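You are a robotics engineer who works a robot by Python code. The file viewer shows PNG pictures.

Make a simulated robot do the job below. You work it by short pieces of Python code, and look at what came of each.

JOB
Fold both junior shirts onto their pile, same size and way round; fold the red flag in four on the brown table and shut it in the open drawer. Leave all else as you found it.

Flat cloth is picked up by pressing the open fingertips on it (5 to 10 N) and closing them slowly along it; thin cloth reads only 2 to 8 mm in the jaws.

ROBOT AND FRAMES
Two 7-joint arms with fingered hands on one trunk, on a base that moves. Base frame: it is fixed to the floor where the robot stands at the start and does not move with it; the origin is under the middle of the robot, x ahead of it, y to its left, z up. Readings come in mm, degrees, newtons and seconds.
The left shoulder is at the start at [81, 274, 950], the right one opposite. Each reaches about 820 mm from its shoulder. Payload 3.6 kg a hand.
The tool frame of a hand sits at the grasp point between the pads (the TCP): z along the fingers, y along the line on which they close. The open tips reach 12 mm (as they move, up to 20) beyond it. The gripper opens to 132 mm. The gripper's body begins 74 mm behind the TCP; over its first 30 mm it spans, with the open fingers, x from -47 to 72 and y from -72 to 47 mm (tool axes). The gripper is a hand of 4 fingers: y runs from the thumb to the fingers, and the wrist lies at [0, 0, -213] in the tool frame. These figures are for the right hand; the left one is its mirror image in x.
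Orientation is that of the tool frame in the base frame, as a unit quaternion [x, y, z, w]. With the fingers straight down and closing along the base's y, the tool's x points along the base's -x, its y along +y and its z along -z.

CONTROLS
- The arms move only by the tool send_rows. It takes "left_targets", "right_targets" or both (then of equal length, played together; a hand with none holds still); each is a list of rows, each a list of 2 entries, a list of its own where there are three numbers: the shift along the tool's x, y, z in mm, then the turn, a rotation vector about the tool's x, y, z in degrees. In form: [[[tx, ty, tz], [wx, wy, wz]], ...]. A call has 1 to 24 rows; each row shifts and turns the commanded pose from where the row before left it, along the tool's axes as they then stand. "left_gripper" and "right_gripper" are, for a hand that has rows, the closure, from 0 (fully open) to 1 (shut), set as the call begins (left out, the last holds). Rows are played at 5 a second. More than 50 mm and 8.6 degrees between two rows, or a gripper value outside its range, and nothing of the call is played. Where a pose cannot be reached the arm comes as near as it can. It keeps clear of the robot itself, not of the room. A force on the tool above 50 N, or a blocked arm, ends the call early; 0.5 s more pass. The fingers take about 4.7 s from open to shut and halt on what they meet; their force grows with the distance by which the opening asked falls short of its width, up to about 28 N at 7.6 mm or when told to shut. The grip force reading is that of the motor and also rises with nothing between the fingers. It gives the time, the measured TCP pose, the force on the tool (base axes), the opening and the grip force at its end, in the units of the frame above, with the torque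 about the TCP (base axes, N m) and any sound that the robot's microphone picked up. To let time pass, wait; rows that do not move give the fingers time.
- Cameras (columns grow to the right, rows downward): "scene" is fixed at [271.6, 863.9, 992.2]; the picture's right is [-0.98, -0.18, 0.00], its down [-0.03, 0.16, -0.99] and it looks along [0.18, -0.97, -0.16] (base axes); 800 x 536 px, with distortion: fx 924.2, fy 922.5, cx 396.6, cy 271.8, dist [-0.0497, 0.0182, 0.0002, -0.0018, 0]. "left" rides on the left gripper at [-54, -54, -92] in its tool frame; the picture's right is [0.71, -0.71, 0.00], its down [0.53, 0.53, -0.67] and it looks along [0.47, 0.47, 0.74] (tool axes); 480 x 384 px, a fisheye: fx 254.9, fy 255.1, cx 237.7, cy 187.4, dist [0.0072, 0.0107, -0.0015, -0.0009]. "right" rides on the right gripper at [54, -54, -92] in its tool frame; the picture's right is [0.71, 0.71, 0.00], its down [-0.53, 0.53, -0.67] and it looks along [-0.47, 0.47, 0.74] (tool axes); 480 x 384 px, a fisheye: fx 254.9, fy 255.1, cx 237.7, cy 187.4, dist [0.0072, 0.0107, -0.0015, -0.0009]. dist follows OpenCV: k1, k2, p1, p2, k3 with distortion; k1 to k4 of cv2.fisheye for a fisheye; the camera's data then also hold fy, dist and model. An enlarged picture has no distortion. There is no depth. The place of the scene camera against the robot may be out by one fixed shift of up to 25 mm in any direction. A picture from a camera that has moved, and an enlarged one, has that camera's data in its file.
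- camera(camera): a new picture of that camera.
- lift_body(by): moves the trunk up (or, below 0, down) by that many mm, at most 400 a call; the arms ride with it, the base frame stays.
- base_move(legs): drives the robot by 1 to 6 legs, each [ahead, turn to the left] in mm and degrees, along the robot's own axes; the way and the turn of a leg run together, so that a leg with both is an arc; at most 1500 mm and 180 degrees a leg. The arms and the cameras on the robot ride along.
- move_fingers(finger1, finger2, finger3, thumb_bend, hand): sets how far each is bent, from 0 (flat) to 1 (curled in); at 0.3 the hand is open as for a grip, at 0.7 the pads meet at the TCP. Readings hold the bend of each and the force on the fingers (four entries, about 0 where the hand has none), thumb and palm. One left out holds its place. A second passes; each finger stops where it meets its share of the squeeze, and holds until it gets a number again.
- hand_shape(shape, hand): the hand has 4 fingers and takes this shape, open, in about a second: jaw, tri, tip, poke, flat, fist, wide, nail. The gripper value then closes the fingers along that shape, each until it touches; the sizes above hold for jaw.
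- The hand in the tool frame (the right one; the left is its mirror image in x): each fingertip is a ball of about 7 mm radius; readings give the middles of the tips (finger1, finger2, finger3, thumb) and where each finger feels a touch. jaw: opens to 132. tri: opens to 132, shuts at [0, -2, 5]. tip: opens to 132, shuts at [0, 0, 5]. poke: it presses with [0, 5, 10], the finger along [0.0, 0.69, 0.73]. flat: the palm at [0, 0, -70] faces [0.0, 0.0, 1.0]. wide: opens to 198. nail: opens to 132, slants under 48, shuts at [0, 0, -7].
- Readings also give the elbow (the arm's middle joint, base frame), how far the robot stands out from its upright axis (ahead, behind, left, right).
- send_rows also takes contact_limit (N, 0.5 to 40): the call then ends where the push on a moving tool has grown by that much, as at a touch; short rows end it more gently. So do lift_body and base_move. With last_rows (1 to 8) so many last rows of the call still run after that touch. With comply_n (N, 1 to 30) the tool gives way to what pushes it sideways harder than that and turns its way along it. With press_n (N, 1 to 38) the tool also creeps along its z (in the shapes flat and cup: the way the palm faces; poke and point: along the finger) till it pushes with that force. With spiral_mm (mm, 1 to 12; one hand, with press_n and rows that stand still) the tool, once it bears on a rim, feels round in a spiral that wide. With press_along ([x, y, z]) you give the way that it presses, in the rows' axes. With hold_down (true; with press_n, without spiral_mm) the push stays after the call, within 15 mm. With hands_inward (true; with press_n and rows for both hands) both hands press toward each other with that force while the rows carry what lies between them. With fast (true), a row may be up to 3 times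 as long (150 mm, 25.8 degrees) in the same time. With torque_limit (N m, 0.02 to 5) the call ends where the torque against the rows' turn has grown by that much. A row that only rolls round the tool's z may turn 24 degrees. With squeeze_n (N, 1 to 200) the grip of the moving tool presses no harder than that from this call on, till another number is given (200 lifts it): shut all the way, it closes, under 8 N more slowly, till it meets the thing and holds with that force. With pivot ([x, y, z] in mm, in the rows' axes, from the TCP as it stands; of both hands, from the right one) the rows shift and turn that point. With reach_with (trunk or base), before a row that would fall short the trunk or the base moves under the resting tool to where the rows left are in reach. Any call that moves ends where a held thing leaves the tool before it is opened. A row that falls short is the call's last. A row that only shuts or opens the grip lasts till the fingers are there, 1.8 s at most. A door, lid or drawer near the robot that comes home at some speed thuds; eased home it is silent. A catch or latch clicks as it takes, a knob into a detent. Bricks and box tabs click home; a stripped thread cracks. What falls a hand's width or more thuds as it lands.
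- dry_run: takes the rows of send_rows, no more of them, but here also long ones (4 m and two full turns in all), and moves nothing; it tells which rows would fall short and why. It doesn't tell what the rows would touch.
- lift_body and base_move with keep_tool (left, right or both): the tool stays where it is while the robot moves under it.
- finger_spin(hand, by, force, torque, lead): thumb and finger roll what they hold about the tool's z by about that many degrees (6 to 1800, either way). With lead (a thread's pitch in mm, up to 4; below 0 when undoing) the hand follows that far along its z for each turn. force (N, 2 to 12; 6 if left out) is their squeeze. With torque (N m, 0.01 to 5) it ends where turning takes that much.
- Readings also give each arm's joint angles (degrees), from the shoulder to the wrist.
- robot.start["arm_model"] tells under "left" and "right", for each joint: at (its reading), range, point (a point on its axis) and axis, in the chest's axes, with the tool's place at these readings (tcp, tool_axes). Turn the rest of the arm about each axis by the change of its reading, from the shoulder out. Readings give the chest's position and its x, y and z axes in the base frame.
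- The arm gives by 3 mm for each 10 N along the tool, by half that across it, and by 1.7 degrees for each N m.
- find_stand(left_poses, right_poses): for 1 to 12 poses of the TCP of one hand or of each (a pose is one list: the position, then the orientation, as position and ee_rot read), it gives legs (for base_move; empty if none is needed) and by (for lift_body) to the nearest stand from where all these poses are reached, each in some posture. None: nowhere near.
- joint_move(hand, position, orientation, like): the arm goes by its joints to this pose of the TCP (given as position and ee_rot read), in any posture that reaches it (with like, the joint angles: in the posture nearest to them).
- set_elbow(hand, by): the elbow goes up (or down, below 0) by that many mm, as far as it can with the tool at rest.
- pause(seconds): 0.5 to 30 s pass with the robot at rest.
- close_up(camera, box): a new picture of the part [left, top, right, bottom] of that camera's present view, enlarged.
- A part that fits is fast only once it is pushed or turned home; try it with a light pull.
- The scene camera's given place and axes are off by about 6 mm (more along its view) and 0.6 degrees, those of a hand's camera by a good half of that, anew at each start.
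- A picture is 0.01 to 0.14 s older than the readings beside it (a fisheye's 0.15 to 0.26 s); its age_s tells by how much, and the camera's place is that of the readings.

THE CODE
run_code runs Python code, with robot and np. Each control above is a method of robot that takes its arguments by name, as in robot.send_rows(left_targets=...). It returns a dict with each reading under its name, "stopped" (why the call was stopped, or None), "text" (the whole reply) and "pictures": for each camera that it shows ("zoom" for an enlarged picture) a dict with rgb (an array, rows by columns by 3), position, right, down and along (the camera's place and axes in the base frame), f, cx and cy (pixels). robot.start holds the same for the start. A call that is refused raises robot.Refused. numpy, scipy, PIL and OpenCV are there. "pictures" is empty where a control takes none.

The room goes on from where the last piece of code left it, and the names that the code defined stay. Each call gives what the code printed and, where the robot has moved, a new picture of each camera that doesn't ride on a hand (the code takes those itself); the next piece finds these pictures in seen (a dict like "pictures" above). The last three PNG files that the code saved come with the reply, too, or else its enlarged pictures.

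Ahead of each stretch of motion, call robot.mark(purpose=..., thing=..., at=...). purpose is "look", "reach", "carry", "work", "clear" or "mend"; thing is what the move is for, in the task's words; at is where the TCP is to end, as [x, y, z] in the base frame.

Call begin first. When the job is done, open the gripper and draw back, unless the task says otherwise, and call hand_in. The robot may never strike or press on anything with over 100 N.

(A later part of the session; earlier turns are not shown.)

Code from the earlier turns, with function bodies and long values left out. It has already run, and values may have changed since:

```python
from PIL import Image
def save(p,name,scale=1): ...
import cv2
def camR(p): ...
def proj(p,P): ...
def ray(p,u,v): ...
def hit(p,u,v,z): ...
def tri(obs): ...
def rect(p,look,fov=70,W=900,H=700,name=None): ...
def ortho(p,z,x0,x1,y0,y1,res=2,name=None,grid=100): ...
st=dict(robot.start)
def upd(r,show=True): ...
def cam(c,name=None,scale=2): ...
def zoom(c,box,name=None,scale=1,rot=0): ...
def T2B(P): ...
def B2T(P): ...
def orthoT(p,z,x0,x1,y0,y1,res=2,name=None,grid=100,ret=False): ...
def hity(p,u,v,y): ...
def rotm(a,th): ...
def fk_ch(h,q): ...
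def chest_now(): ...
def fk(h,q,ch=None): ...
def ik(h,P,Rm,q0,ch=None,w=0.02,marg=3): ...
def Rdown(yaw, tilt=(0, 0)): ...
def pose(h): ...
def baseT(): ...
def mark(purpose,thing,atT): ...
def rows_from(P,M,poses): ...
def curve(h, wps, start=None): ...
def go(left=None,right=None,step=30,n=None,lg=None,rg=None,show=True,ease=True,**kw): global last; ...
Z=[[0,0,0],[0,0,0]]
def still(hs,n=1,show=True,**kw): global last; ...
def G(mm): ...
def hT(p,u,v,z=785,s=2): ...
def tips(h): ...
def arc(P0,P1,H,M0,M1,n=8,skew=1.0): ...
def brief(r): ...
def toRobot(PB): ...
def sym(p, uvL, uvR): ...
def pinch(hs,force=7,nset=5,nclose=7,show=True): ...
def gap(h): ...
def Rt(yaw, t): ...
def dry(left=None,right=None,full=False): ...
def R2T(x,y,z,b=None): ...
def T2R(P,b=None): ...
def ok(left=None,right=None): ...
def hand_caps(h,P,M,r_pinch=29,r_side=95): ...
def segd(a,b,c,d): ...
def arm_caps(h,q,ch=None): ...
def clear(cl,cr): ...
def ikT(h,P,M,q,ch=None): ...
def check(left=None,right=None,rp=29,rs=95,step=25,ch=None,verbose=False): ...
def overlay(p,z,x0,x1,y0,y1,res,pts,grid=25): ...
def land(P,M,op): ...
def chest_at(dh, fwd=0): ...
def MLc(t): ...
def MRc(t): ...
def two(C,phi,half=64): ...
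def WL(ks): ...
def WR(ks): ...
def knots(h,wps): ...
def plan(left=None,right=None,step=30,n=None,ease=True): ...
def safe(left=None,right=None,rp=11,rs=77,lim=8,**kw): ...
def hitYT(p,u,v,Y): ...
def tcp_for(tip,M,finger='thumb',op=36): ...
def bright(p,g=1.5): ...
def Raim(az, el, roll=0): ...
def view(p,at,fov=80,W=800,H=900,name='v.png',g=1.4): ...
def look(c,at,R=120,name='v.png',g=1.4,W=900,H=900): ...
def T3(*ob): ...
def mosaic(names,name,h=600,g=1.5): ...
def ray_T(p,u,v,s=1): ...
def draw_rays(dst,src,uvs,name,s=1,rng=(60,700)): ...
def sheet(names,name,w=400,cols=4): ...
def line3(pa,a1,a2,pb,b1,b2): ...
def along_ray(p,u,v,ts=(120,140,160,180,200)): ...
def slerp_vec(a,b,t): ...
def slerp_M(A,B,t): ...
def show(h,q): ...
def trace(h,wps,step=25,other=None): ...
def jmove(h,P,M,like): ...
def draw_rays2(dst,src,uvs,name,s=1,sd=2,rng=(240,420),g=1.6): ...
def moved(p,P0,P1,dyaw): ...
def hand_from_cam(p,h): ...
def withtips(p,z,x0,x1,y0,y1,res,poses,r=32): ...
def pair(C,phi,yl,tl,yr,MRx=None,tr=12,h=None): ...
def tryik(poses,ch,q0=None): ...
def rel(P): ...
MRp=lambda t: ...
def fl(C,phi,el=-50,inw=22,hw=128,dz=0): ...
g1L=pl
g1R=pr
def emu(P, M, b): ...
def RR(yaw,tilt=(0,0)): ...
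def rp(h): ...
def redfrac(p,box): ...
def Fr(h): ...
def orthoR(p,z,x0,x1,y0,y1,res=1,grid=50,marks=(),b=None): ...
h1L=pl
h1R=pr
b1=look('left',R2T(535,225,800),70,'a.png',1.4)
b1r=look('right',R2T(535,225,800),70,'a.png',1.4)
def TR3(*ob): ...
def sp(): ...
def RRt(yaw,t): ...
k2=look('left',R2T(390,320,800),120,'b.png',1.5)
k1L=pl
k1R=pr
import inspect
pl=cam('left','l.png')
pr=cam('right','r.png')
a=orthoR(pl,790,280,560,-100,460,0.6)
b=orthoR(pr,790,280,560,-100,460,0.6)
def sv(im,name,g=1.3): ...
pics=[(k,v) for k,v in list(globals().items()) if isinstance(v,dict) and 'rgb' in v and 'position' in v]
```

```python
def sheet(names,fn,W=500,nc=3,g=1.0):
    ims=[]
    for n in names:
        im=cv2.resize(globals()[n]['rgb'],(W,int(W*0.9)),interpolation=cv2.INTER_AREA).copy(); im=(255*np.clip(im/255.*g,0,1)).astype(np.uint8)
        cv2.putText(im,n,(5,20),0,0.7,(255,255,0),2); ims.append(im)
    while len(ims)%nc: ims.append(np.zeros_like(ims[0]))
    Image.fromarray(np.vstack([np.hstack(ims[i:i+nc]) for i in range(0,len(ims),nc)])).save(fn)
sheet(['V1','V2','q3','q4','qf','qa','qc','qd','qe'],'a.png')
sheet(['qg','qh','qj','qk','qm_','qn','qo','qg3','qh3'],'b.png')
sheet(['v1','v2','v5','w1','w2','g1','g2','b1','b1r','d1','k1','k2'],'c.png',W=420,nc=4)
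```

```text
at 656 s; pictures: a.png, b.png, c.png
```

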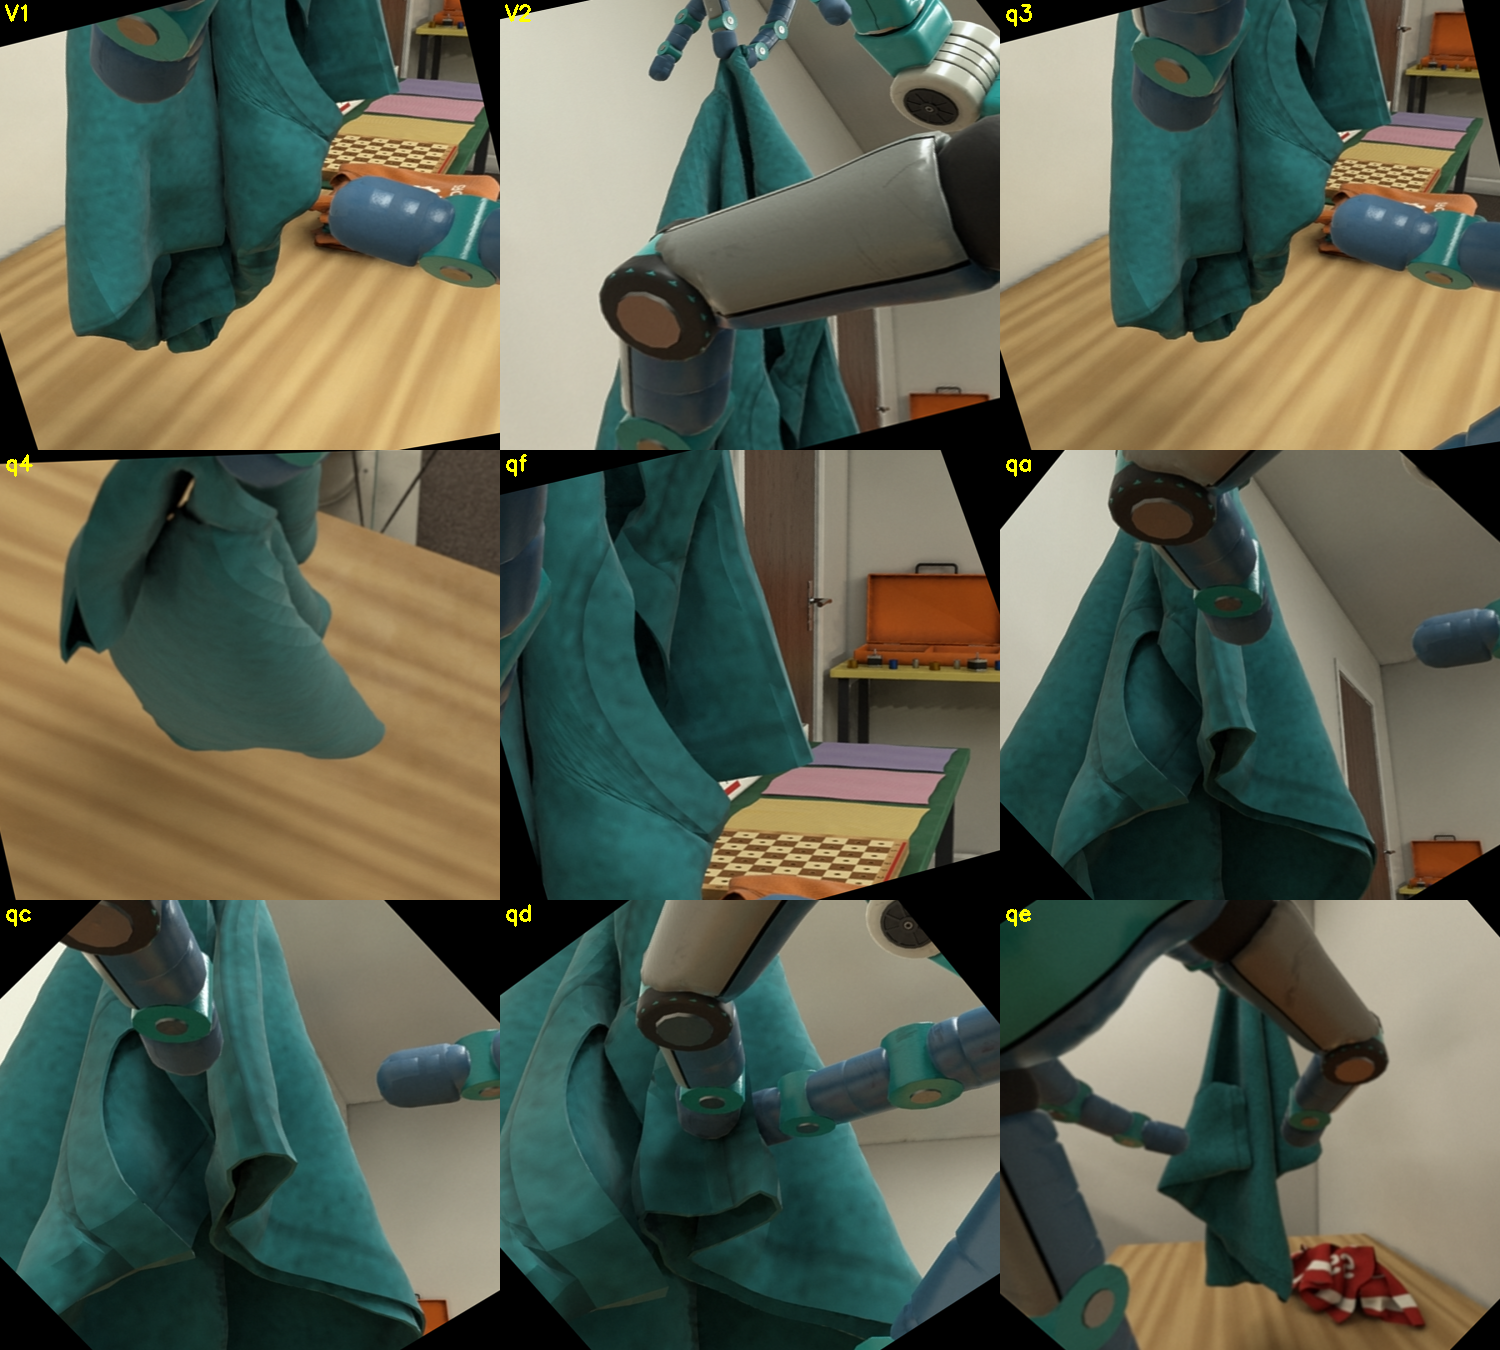

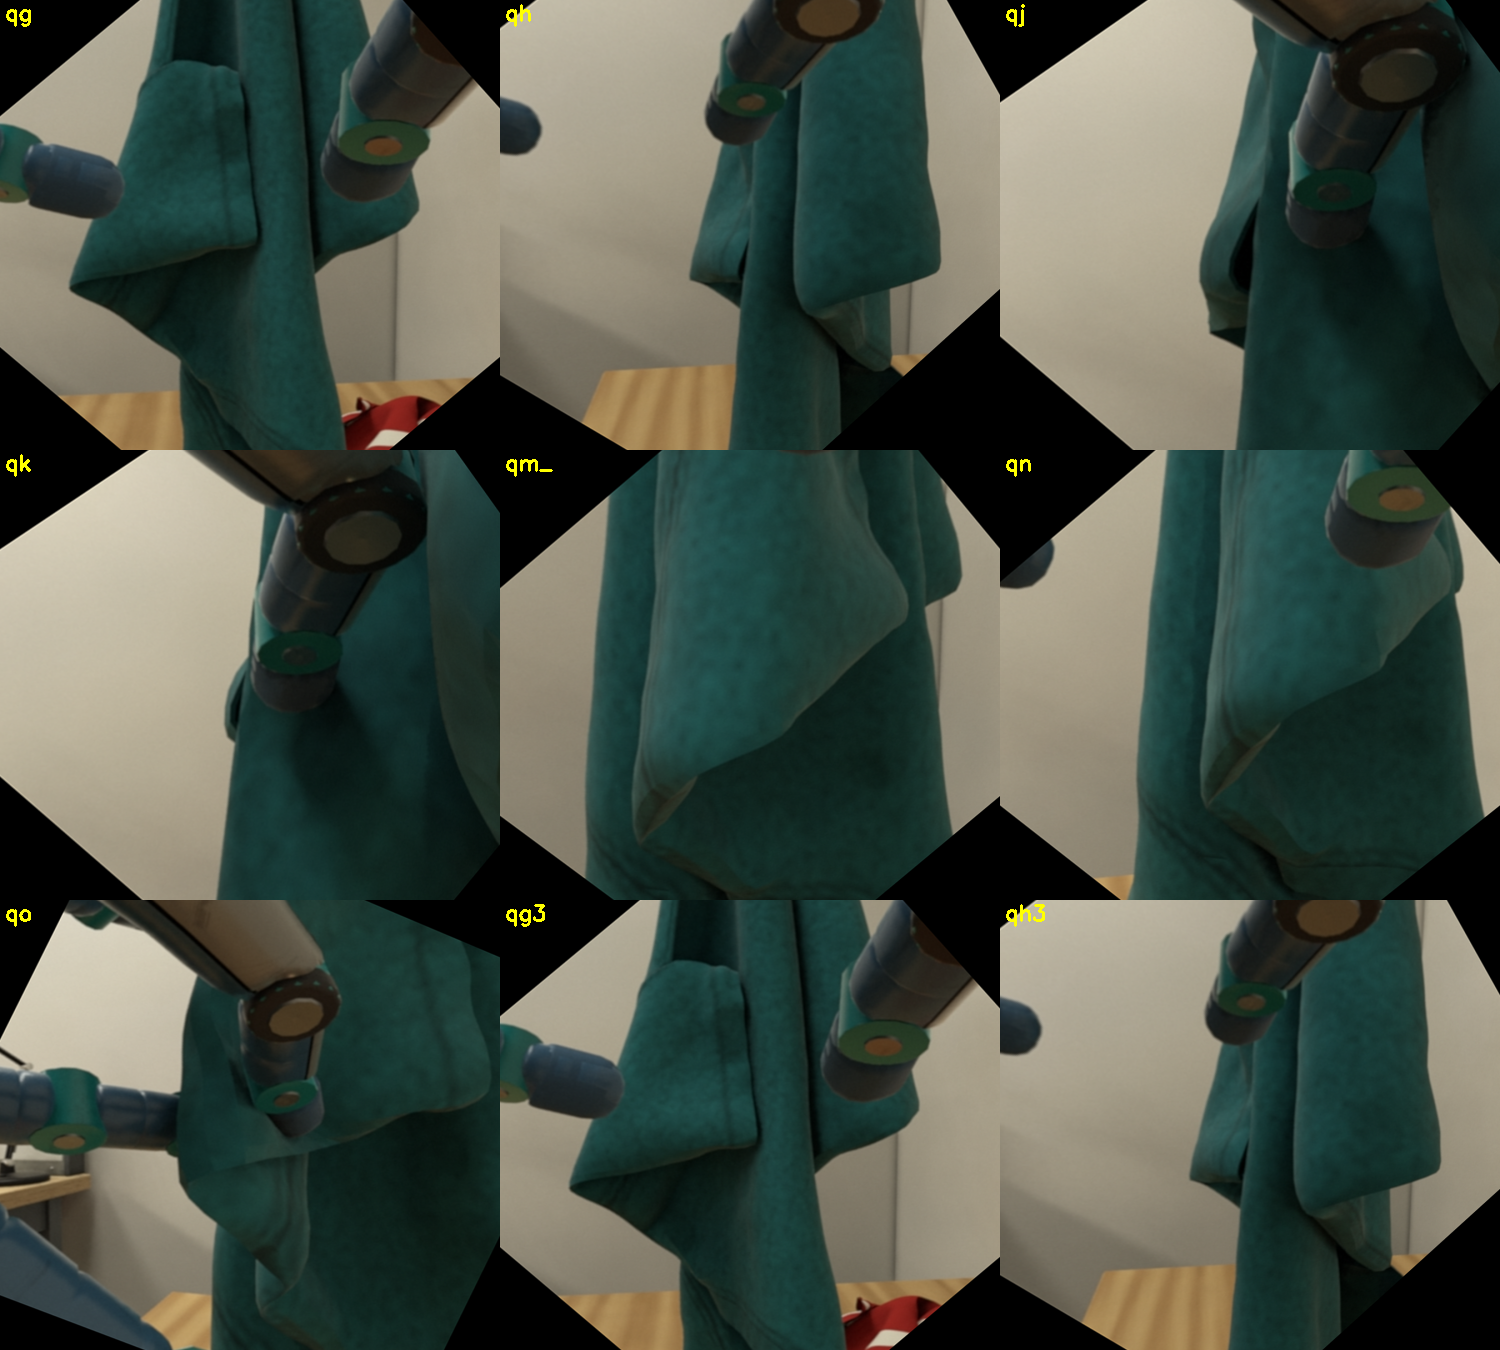

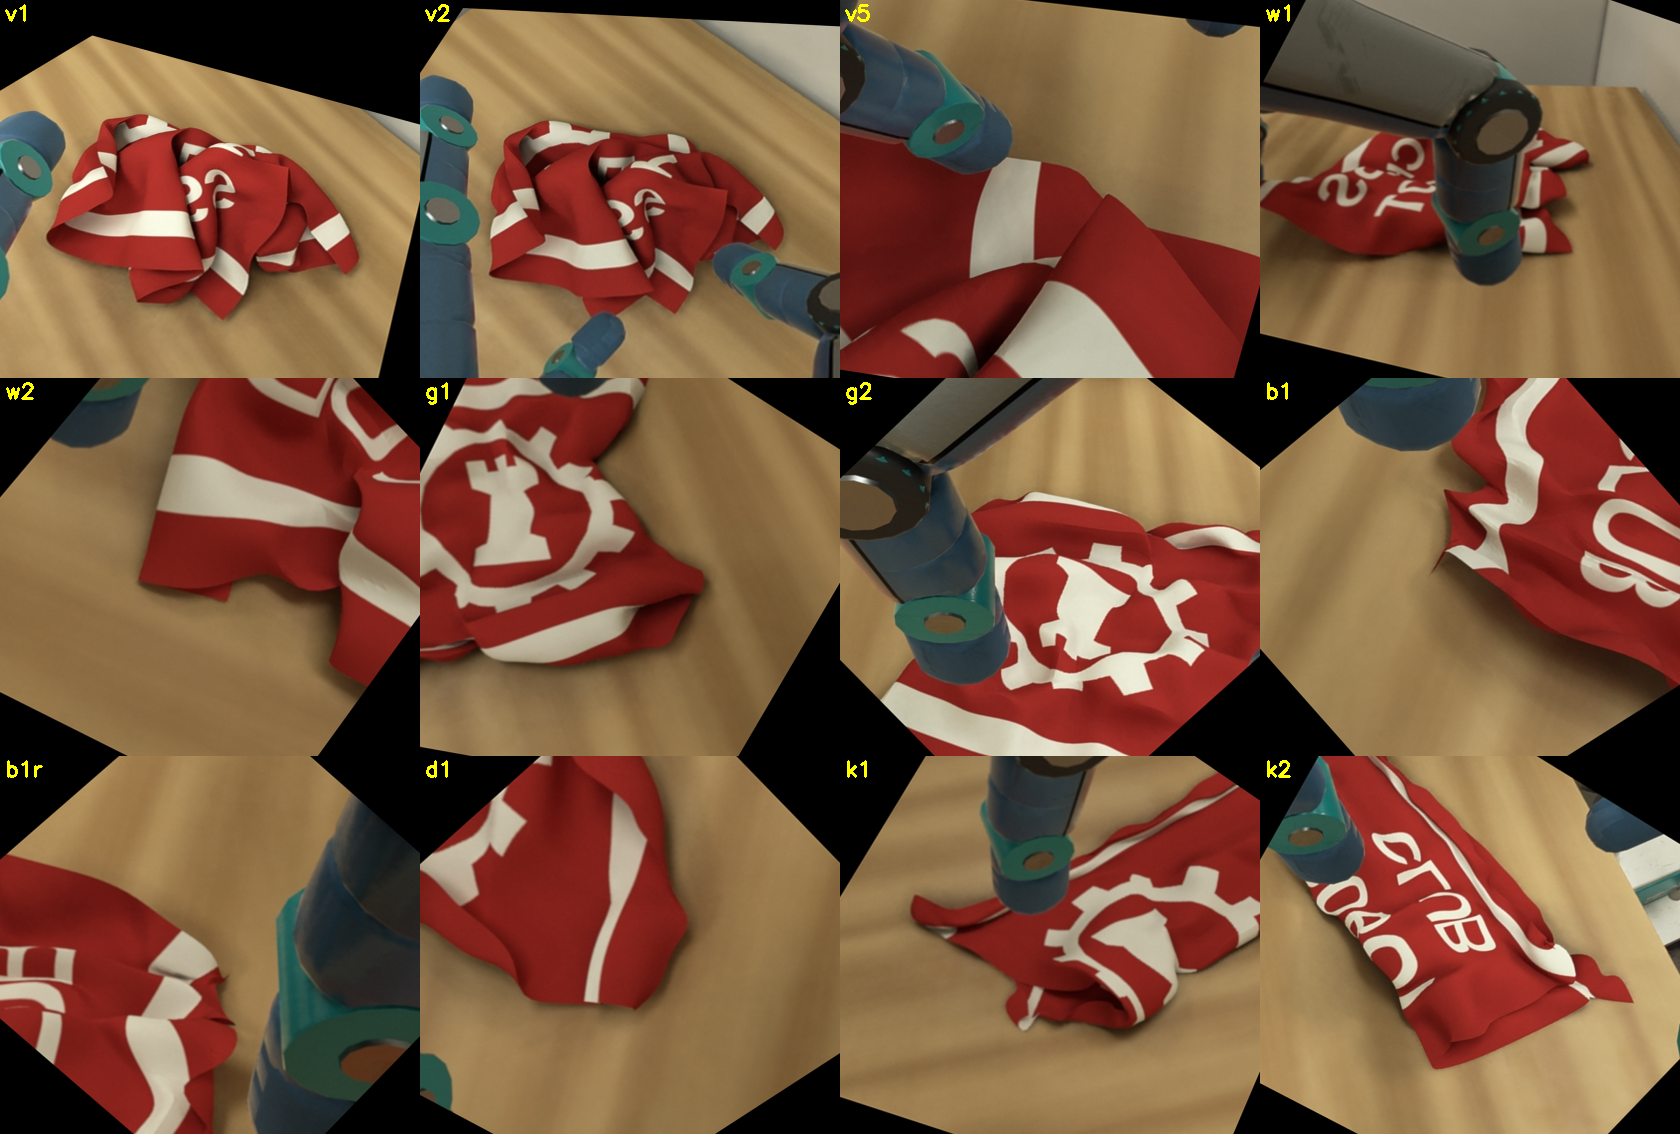

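```python
import linecache
ks=sorted([int(k[4:]) for k in linecache.cache if k.startswith('code') and k[4:].isdigit()])
print(ks[:3],ks[-3:],len(ks))
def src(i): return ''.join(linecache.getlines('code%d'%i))
first=[i for i in ks if 'flag' in src(i)]
print(first)
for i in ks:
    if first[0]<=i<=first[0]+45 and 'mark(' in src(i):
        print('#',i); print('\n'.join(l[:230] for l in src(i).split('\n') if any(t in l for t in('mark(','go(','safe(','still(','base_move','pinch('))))
```

```text
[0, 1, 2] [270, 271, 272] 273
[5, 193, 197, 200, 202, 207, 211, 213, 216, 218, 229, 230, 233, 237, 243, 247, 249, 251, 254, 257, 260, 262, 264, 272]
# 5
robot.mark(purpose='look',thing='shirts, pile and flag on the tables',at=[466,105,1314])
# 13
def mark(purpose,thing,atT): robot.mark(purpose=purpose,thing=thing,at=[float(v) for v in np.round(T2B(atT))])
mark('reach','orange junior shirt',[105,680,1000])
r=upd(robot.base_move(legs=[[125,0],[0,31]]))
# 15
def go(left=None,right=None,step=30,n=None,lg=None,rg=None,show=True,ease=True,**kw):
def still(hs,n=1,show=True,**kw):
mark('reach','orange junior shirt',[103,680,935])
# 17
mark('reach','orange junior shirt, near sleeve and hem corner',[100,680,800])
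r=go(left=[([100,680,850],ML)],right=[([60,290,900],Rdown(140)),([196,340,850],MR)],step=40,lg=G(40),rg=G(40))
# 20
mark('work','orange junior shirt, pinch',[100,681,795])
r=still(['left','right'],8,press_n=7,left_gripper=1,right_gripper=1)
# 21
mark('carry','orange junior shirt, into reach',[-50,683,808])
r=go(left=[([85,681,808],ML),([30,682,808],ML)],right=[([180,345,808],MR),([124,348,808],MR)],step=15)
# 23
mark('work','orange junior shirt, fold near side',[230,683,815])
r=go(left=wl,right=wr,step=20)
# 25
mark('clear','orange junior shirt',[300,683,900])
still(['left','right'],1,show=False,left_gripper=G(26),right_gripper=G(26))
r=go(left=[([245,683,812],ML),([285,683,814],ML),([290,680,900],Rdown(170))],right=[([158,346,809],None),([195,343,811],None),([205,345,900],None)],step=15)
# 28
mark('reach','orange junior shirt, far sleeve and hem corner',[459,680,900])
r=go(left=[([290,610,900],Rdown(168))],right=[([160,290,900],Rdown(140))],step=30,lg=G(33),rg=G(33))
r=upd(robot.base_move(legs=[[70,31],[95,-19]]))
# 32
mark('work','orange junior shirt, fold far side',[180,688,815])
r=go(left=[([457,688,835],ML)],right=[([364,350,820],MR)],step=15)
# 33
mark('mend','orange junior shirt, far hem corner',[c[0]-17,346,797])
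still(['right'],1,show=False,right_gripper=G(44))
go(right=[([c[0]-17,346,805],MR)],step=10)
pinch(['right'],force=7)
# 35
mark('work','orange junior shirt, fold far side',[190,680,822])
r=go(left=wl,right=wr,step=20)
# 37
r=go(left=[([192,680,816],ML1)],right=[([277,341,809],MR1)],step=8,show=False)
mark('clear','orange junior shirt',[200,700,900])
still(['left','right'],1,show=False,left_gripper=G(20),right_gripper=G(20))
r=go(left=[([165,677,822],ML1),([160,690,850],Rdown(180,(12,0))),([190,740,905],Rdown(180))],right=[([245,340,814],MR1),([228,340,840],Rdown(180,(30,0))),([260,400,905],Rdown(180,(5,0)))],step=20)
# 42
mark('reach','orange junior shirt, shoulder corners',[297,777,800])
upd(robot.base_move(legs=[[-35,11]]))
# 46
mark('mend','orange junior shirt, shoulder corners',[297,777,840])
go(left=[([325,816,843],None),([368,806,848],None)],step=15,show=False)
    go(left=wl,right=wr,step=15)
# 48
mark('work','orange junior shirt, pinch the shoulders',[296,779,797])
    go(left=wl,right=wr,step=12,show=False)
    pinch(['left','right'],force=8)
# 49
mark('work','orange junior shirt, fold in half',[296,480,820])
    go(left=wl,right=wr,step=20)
at 656 s; pictures: none, as the robot has not moved
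```

```python
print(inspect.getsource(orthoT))
A1=orthoT(g1L,788,100,700,350,1050,1,None,50); A2=orthoT(g1R,788,100,700,350,1050,1,None,50)
B1=orthoT(h1L,788,0,600,550,1250,1,None,50); B2=orthoT(h1R,788,0,600,550,1250,1,None,50)
C1=orthoT(k1L,792,0,600,550,1250,1,None,50); C2=orthoT(k1R,792,0,600,550,1250,1,None,50)
sv(np.hstack([A1,A2]),'a.png');sv(np.hstack([B1,B2]),'b.png');sv(np.hstack([C1,C2]),'c.png')
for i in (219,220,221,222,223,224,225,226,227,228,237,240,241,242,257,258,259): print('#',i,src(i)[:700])
```

```text
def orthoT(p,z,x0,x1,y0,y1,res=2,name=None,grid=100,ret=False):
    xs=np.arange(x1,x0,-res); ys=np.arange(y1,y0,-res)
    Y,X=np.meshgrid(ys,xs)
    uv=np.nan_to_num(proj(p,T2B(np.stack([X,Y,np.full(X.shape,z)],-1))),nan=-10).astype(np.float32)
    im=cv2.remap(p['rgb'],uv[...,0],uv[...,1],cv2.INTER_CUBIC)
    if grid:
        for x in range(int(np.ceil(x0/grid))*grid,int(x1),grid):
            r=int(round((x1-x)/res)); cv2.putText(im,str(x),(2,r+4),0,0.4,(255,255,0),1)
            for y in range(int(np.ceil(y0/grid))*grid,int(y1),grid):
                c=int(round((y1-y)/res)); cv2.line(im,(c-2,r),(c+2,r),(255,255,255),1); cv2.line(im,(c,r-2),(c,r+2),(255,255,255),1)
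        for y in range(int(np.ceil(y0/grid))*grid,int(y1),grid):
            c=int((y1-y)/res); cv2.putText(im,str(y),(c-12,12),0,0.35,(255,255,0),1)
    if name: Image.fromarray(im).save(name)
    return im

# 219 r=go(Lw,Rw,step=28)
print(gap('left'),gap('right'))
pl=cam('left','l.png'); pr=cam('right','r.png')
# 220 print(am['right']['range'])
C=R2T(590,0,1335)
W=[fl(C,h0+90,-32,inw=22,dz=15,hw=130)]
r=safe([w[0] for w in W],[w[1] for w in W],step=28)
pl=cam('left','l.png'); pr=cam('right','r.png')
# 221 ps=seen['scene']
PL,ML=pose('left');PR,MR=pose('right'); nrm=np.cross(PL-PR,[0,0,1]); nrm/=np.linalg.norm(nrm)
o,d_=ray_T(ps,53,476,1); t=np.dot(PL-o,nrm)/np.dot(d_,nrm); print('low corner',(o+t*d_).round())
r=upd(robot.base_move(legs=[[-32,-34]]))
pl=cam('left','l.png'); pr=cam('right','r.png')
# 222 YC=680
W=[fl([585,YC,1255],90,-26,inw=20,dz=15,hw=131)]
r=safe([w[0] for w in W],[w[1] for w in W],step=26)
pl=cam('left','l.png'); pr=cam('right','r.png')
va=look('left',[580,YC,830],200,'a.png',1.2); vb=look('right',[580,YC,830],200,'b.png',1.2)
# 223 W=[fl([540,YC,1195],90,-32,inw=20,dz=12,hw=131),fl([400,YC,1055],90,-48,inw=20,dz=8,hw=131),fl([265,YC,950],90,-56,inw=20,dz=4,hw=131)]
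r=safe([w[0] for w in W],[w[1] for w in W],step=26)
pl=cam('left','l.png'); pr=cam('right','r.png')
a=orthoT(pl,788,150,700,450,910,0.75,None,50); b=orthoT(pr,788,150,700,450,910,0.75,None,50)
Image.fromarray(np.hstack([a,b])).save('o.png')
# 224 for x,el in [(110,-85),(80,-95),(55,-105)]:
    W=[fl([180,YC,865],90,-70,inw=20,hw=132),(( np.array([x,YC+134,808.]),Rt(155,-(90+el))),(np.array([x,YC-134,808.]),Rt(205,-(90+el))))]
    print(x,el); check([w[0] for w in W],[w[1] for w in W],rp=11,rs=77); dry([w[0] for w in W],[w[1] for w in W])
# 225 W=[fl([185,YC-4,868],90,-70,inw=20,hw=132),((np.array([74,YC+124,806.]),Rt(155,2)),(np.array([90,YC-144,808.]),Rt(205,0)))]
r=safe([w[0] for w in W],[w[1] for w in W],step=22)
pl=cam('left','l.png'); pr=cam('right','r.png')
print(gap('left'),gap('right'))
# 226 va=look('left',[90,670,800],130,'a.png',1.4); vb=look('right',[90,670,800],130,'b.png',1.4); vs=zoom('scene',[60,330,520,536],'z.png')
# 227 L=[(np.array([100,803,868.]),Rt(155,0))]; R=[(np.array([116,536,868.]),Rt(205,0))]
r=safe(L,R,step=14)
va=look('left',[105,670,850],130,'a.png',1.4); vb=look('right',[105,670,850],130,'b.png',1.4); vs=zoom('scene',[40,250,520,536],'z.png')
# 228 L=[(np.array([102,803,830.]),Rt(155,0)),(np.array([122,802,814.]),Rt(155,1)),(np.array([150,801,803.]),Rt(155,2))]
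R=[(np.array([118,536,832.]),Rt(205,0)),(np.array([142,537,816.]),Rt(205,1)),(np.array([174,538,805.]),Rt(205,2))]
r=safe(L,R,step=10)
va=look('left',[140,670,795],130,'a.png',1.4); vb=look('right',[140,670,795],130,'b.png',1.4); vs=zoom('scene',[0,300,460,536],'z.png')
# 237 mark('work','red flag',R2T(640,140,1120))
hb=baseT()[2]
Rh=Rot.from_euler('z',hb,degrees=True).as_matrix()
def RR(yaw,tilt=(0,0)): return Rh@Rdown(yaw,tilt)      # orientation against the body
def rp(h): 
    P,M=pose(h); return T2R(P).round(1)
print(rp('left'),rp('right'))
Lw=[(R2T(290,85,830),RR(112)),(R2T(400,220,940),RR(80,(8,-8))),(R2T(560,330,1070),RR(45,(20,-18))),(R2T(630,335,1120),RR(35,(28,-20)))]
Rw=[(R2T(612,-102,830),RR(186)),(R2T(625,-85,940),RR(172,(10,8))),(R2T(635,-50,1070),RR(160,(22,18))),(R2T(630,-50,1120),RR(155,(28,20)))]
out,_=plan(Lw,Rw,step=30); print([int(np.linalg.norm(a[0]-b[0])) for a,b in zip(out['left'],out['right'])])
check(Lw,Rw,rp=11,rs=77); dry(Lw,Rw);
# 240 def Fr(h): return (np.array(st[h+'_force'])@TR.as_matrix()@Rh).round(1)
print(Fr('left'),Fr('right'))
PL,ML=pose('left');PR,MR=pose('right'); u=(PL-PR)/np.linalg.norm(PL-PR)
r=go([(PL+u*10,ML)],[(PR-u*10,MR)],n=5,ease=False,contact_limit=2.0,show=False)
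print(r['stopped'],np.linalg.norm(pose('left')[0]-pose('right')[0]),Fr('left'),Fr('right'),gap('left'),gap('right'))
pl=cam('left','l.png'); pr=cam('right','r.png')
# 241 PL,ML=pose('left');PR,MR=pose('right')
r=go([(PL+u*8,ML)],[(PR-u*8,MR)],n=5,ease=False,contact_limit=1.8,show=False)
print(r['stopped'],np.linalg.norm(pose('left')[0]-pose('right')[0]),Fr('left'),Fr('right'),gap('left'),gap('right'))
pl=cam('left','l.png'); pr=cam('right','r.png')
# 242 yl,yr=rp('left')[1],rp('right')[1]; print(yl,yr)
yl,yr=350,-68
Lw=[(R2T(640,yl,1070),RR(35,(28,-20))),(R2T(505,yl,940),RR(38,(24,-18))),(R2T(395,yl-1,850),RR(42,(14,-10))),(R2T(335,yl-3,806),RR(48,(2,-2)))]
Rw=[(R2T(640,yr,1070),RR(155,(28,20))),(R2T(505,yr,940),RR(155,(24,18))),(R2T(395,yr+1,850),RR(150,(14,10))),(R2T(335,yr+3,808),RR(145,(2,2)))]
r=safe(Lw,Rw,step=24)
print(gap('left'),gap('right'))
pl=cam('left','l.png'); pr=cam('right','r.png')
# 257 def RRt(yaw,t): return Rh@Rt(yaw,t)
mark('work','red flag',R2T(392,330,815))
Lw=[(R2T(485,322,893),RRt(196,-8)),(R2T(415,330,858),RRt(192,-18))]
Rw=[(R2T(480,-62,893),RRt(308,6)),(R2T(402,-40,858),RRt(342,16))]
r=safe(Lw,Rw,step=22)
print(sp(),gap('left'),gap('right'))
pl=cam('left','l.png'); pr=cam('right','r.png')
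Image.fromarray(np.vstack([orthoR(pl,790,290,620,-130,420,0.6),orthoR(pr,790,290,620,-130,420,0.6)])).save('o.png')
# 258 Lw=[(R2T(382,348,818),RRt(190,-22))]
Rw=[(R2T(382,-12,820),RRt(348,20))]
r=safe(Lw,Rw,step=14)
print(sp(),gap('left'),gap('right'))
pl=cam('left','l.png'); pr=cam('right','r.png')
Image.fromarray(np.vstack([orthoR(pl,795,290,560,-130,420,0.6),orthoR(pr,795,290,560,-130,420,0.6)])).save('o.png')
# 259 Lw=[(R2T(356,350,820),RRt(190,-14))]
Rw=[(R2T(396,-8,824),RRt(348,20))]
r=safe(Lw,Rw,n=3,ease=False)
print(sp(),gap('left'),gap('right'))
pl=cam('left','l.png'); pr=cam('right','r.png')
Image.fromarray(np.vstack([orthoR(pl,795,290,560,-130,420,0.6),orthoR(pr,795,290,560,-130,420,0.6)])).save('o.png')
at 656 s; pictures: a.png, b.png, c.png
```

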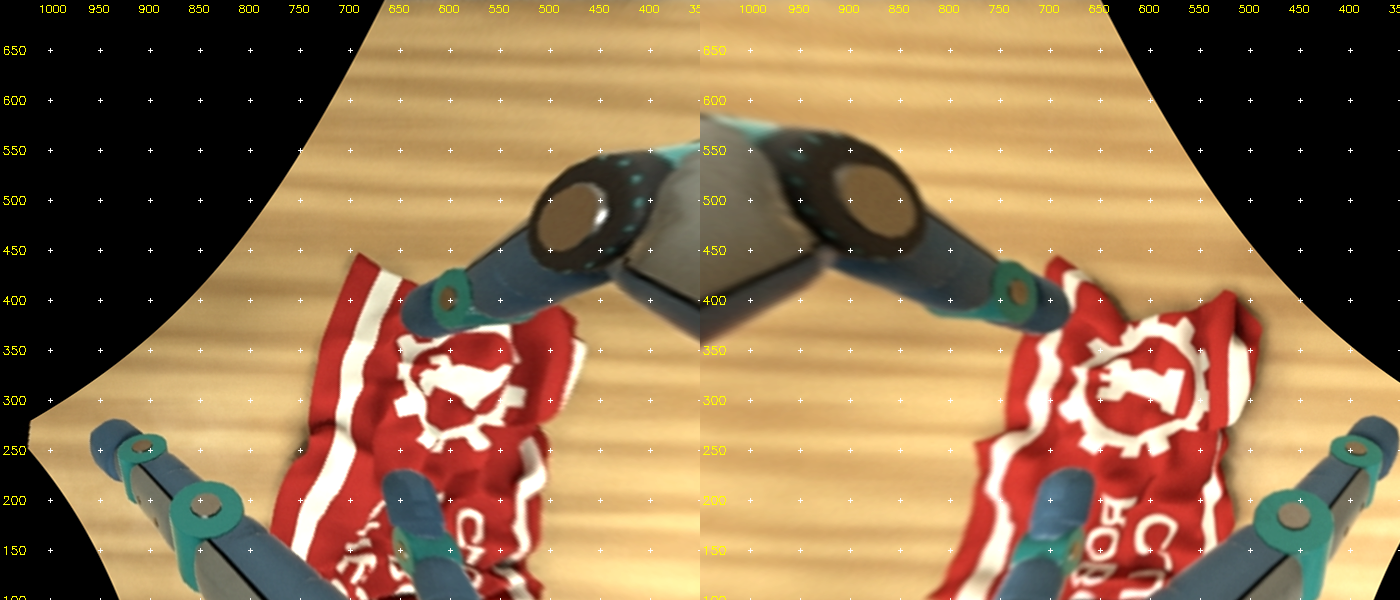

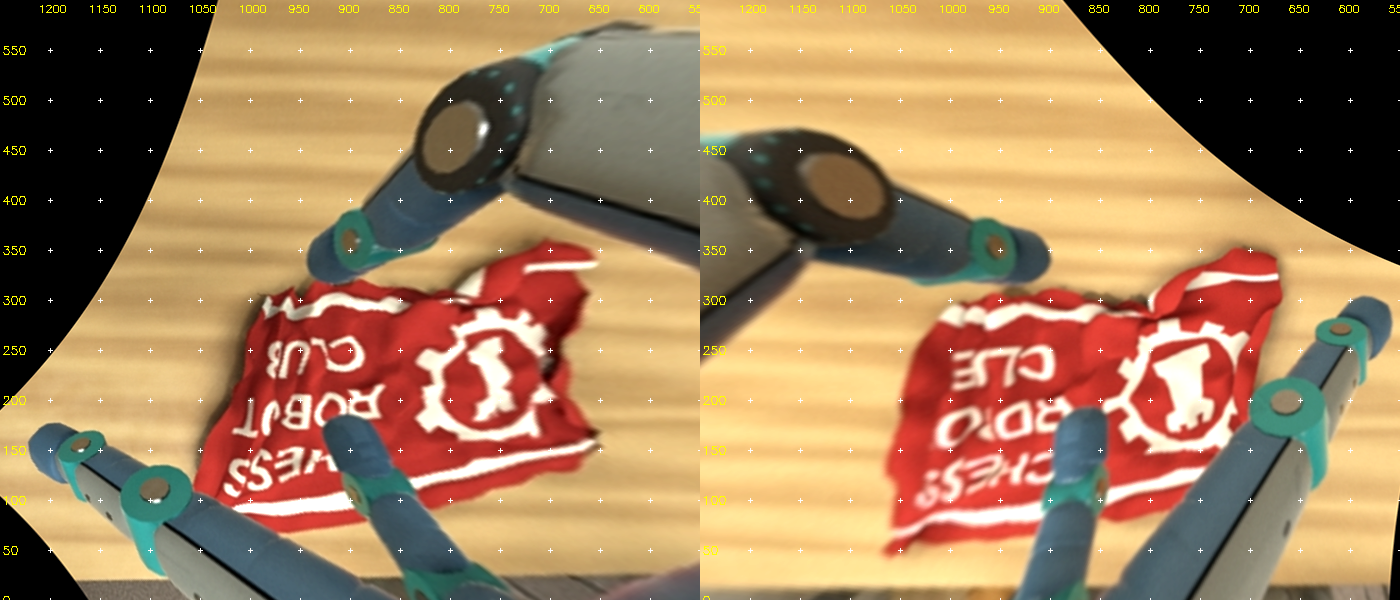

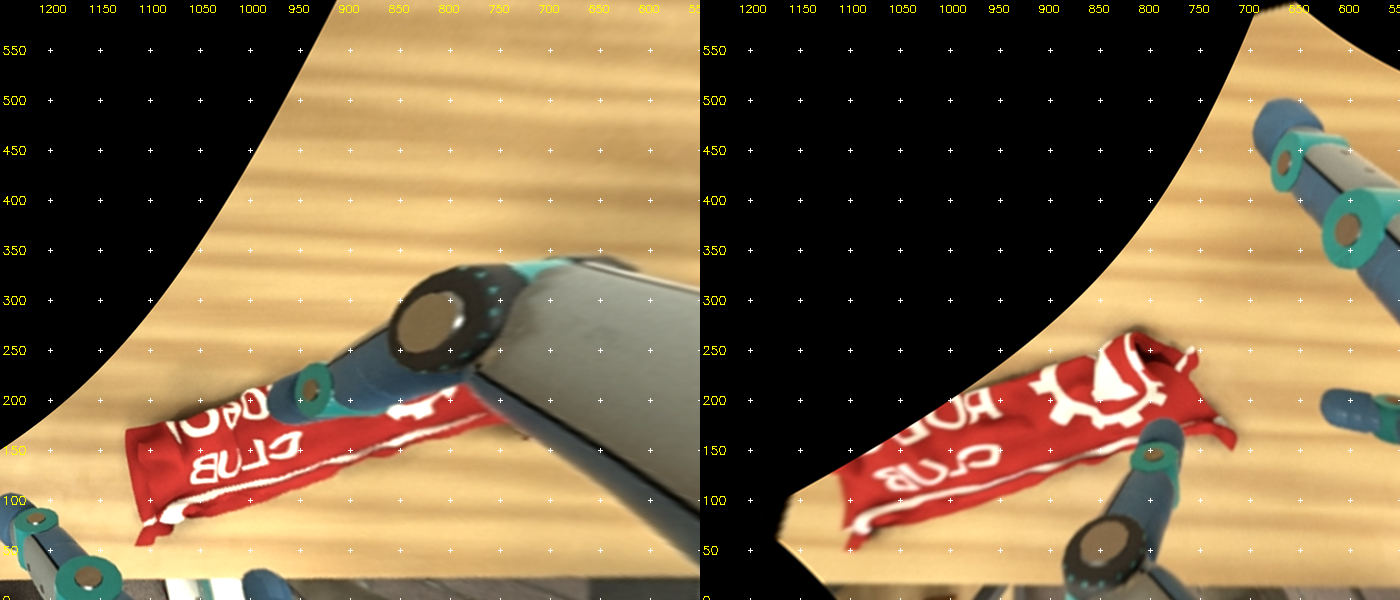

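```python
print(st['left_finger forces'],st['left_fingertips'],Fr('left'),Fr('right'),gap('left'))
mark('work','red flag',R2T(400,333,795))
r=still(['left'],7,press_n=5,left_gripper=G(56),show=False)
print(r['stopped'],rp('left'),gap('left'),st['left_finger forces'],Fr('left'),Fr('right'))
pl=cam('left','l.png')
sv(orthoR(pl,790,280,520,150,460,0.35,25),'o.png')
```

```text
[0.1, 0.1, 0.1, 0.1, 0.1, 0.0] [[-92.2, 0.1, -6.5], [0.4, 15.9, 4.1], [92.0, -0.5, -6.3], [-0.3, -17.3, 4.4]] [-0.5 -0.6  5.1] [-0.1  1.4  3.4] 33.2
None [407.  332.7 794.7] 69.6 [0.1, 0.0, 0.0, 0.0, 0.1, 0.0] [-0.4  0.   5.7] [-0.3  1.3  3.8]
at 659 s; pictures: scene, l.png, o.png
```

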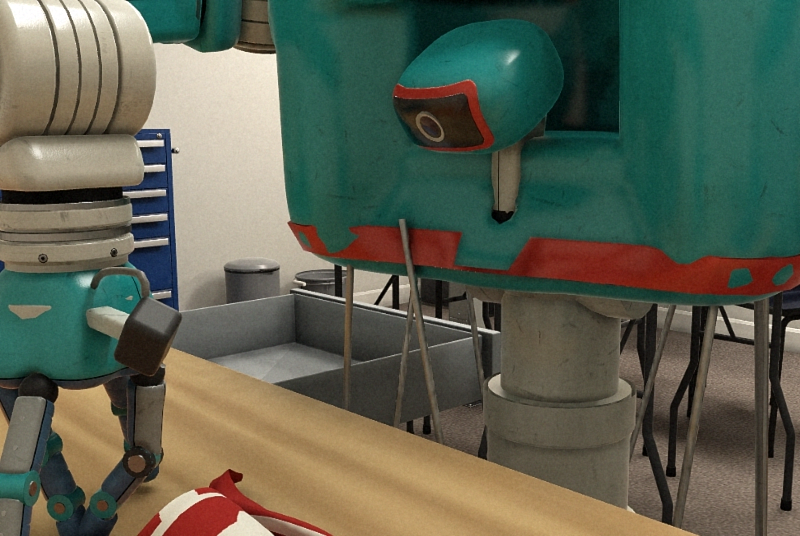

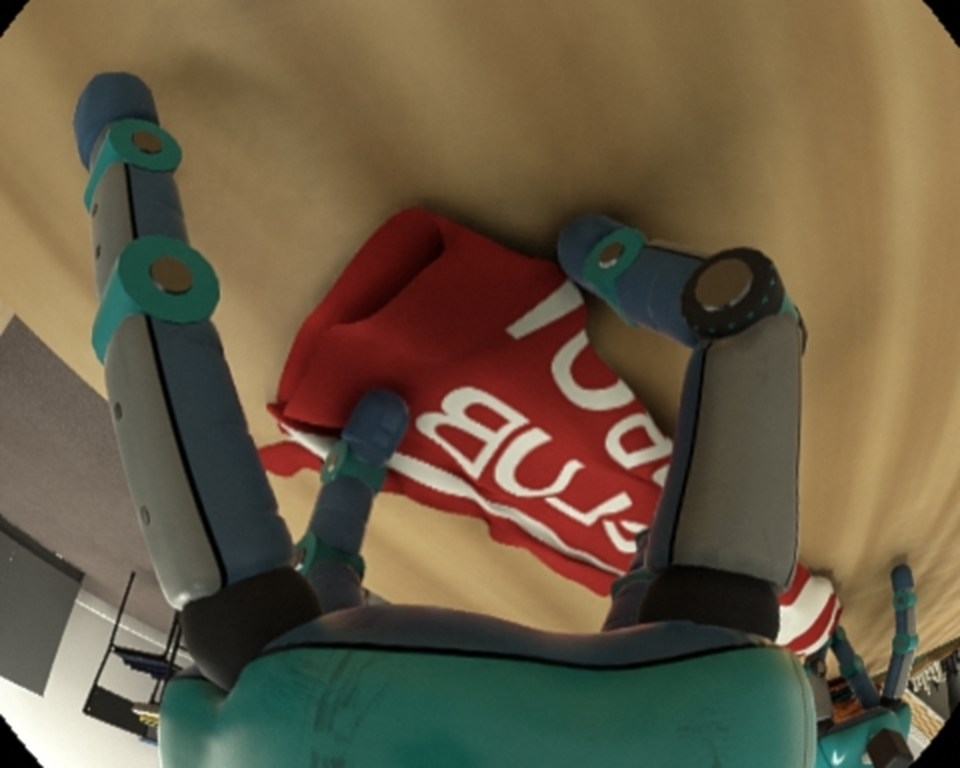

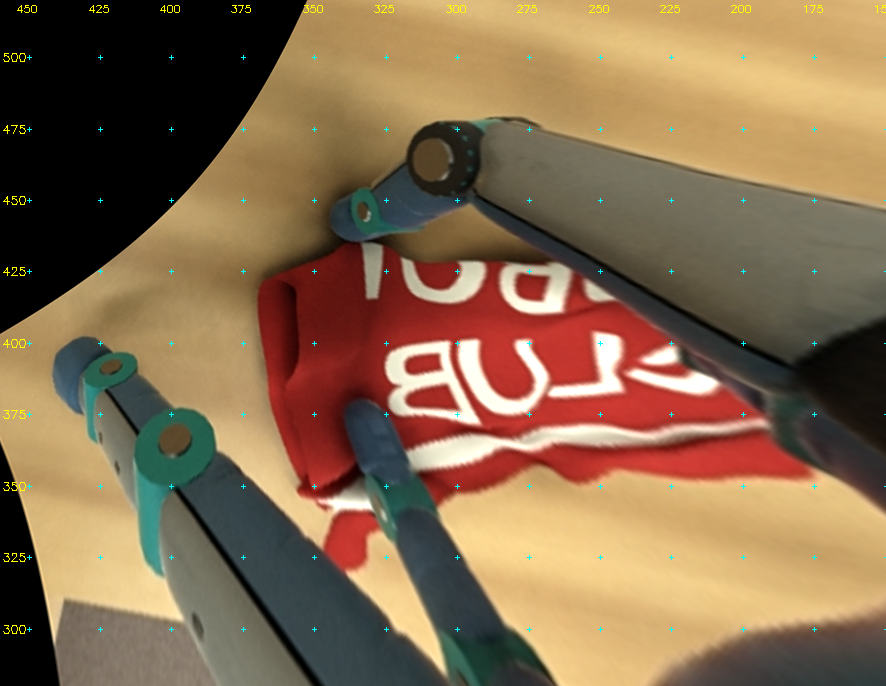

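```python
def spread(h,to,hold=0,press=6,extra=1,show=True):
    # open the tips under a light press; hold=+1 keeps the thumb still, -1 the finger, 0 the middle
    P,M=pose(h); g0=gap(h)-14; d=to-g0; n=max(2,int(round(abs(d)/28.1*5)))
    rows=[[[0,hold*d/2/n,0],[0,0,0]] for _ in range(n)]+[Z]*extra
    r=upd(robot.send_rows(**{h+'_targets':rows,h+'_gripper':G(to)},press_n=press),False)
    if show: print(r['stopped'],rp(h),gap(h),st[h+'_finger forces'],Fr('left'),Fr('right'))
    return r
spread('left',84,hold=1,press=7)
pl=cam('left','l.png')
sv(orthoR(pl,789,280,520,150,460,0.35,25),'o.png')
```

```text
None [392.6 331.  793.3] 101.1 [0.0, 0.0, 0.0, 0.0, 0.3, 0.0] [-0.1 -0.4  7.2] [-0.3  1.3  3.8]
at 663 s; pictures: scene, l.png, o.png
```

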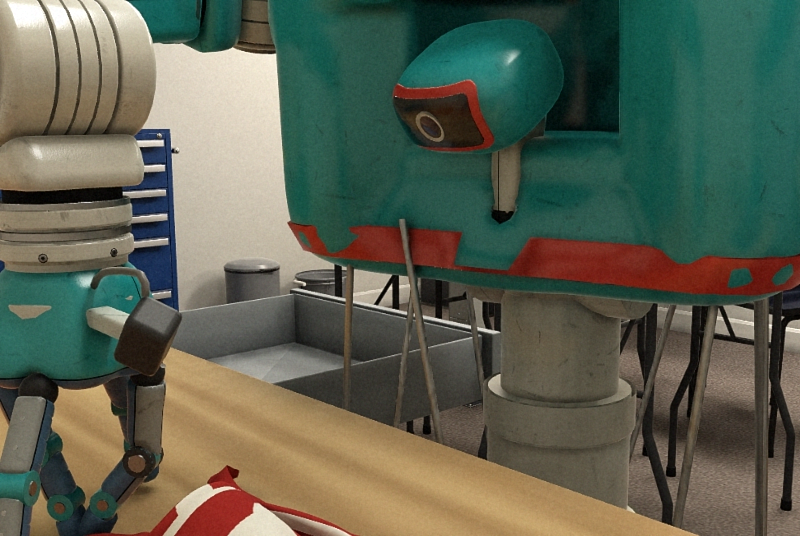

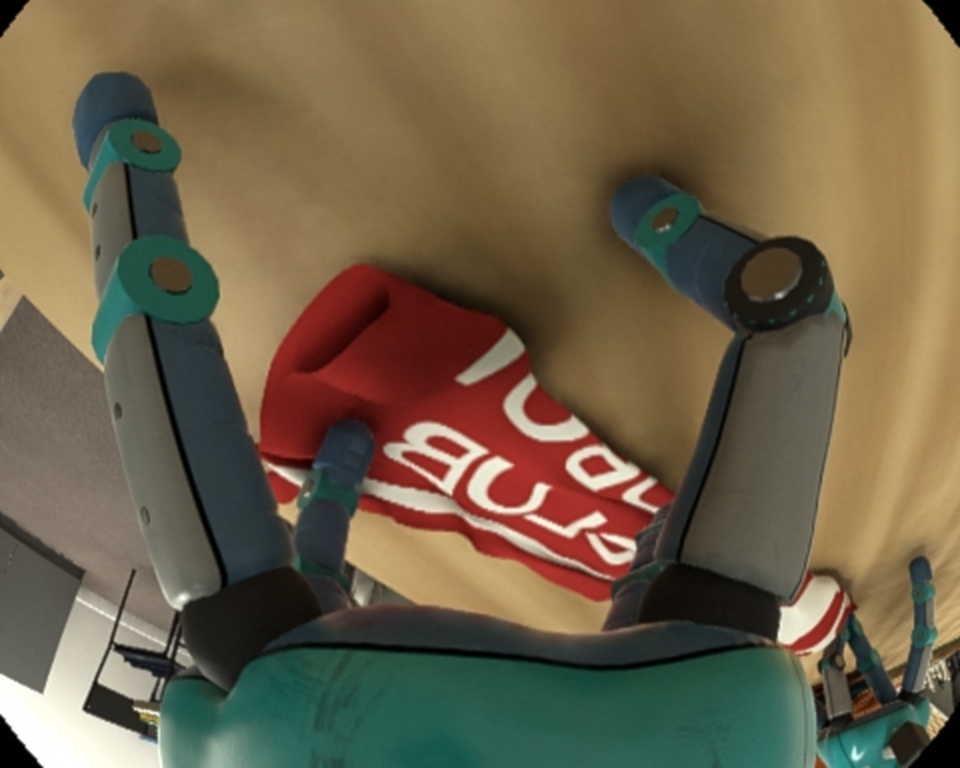

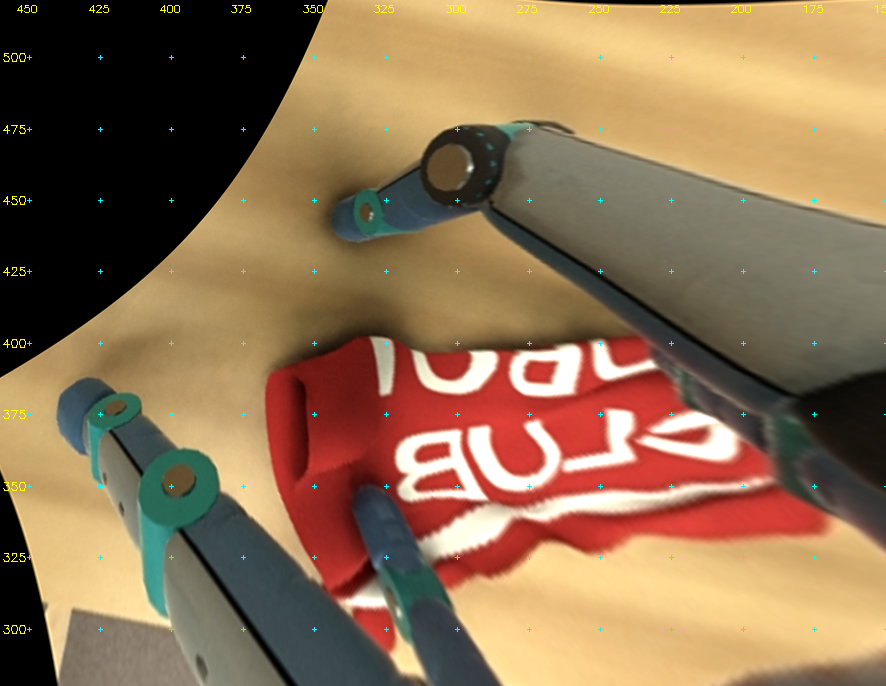

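```python
bb=baseT()
i1=orthoR(b1,792,380,600,120,420,0.5,25); i2=orthoR(k2,795,300,520,150,450,0.5,25)
i3=orthoR(b1r,792,380,600,120,420,0.5,25)
zq=look('left',R2T(365,280,795),90,'v.png')
i4=orthoR(zq,795,260,480,150,450,0.5,25)
sv(np.vstack([np.hstack([i1,i3]),np.hstack([i2,i4])]),'o.png',1.0)
```

```text
at 665 s; pictures: v.png, o.png
```

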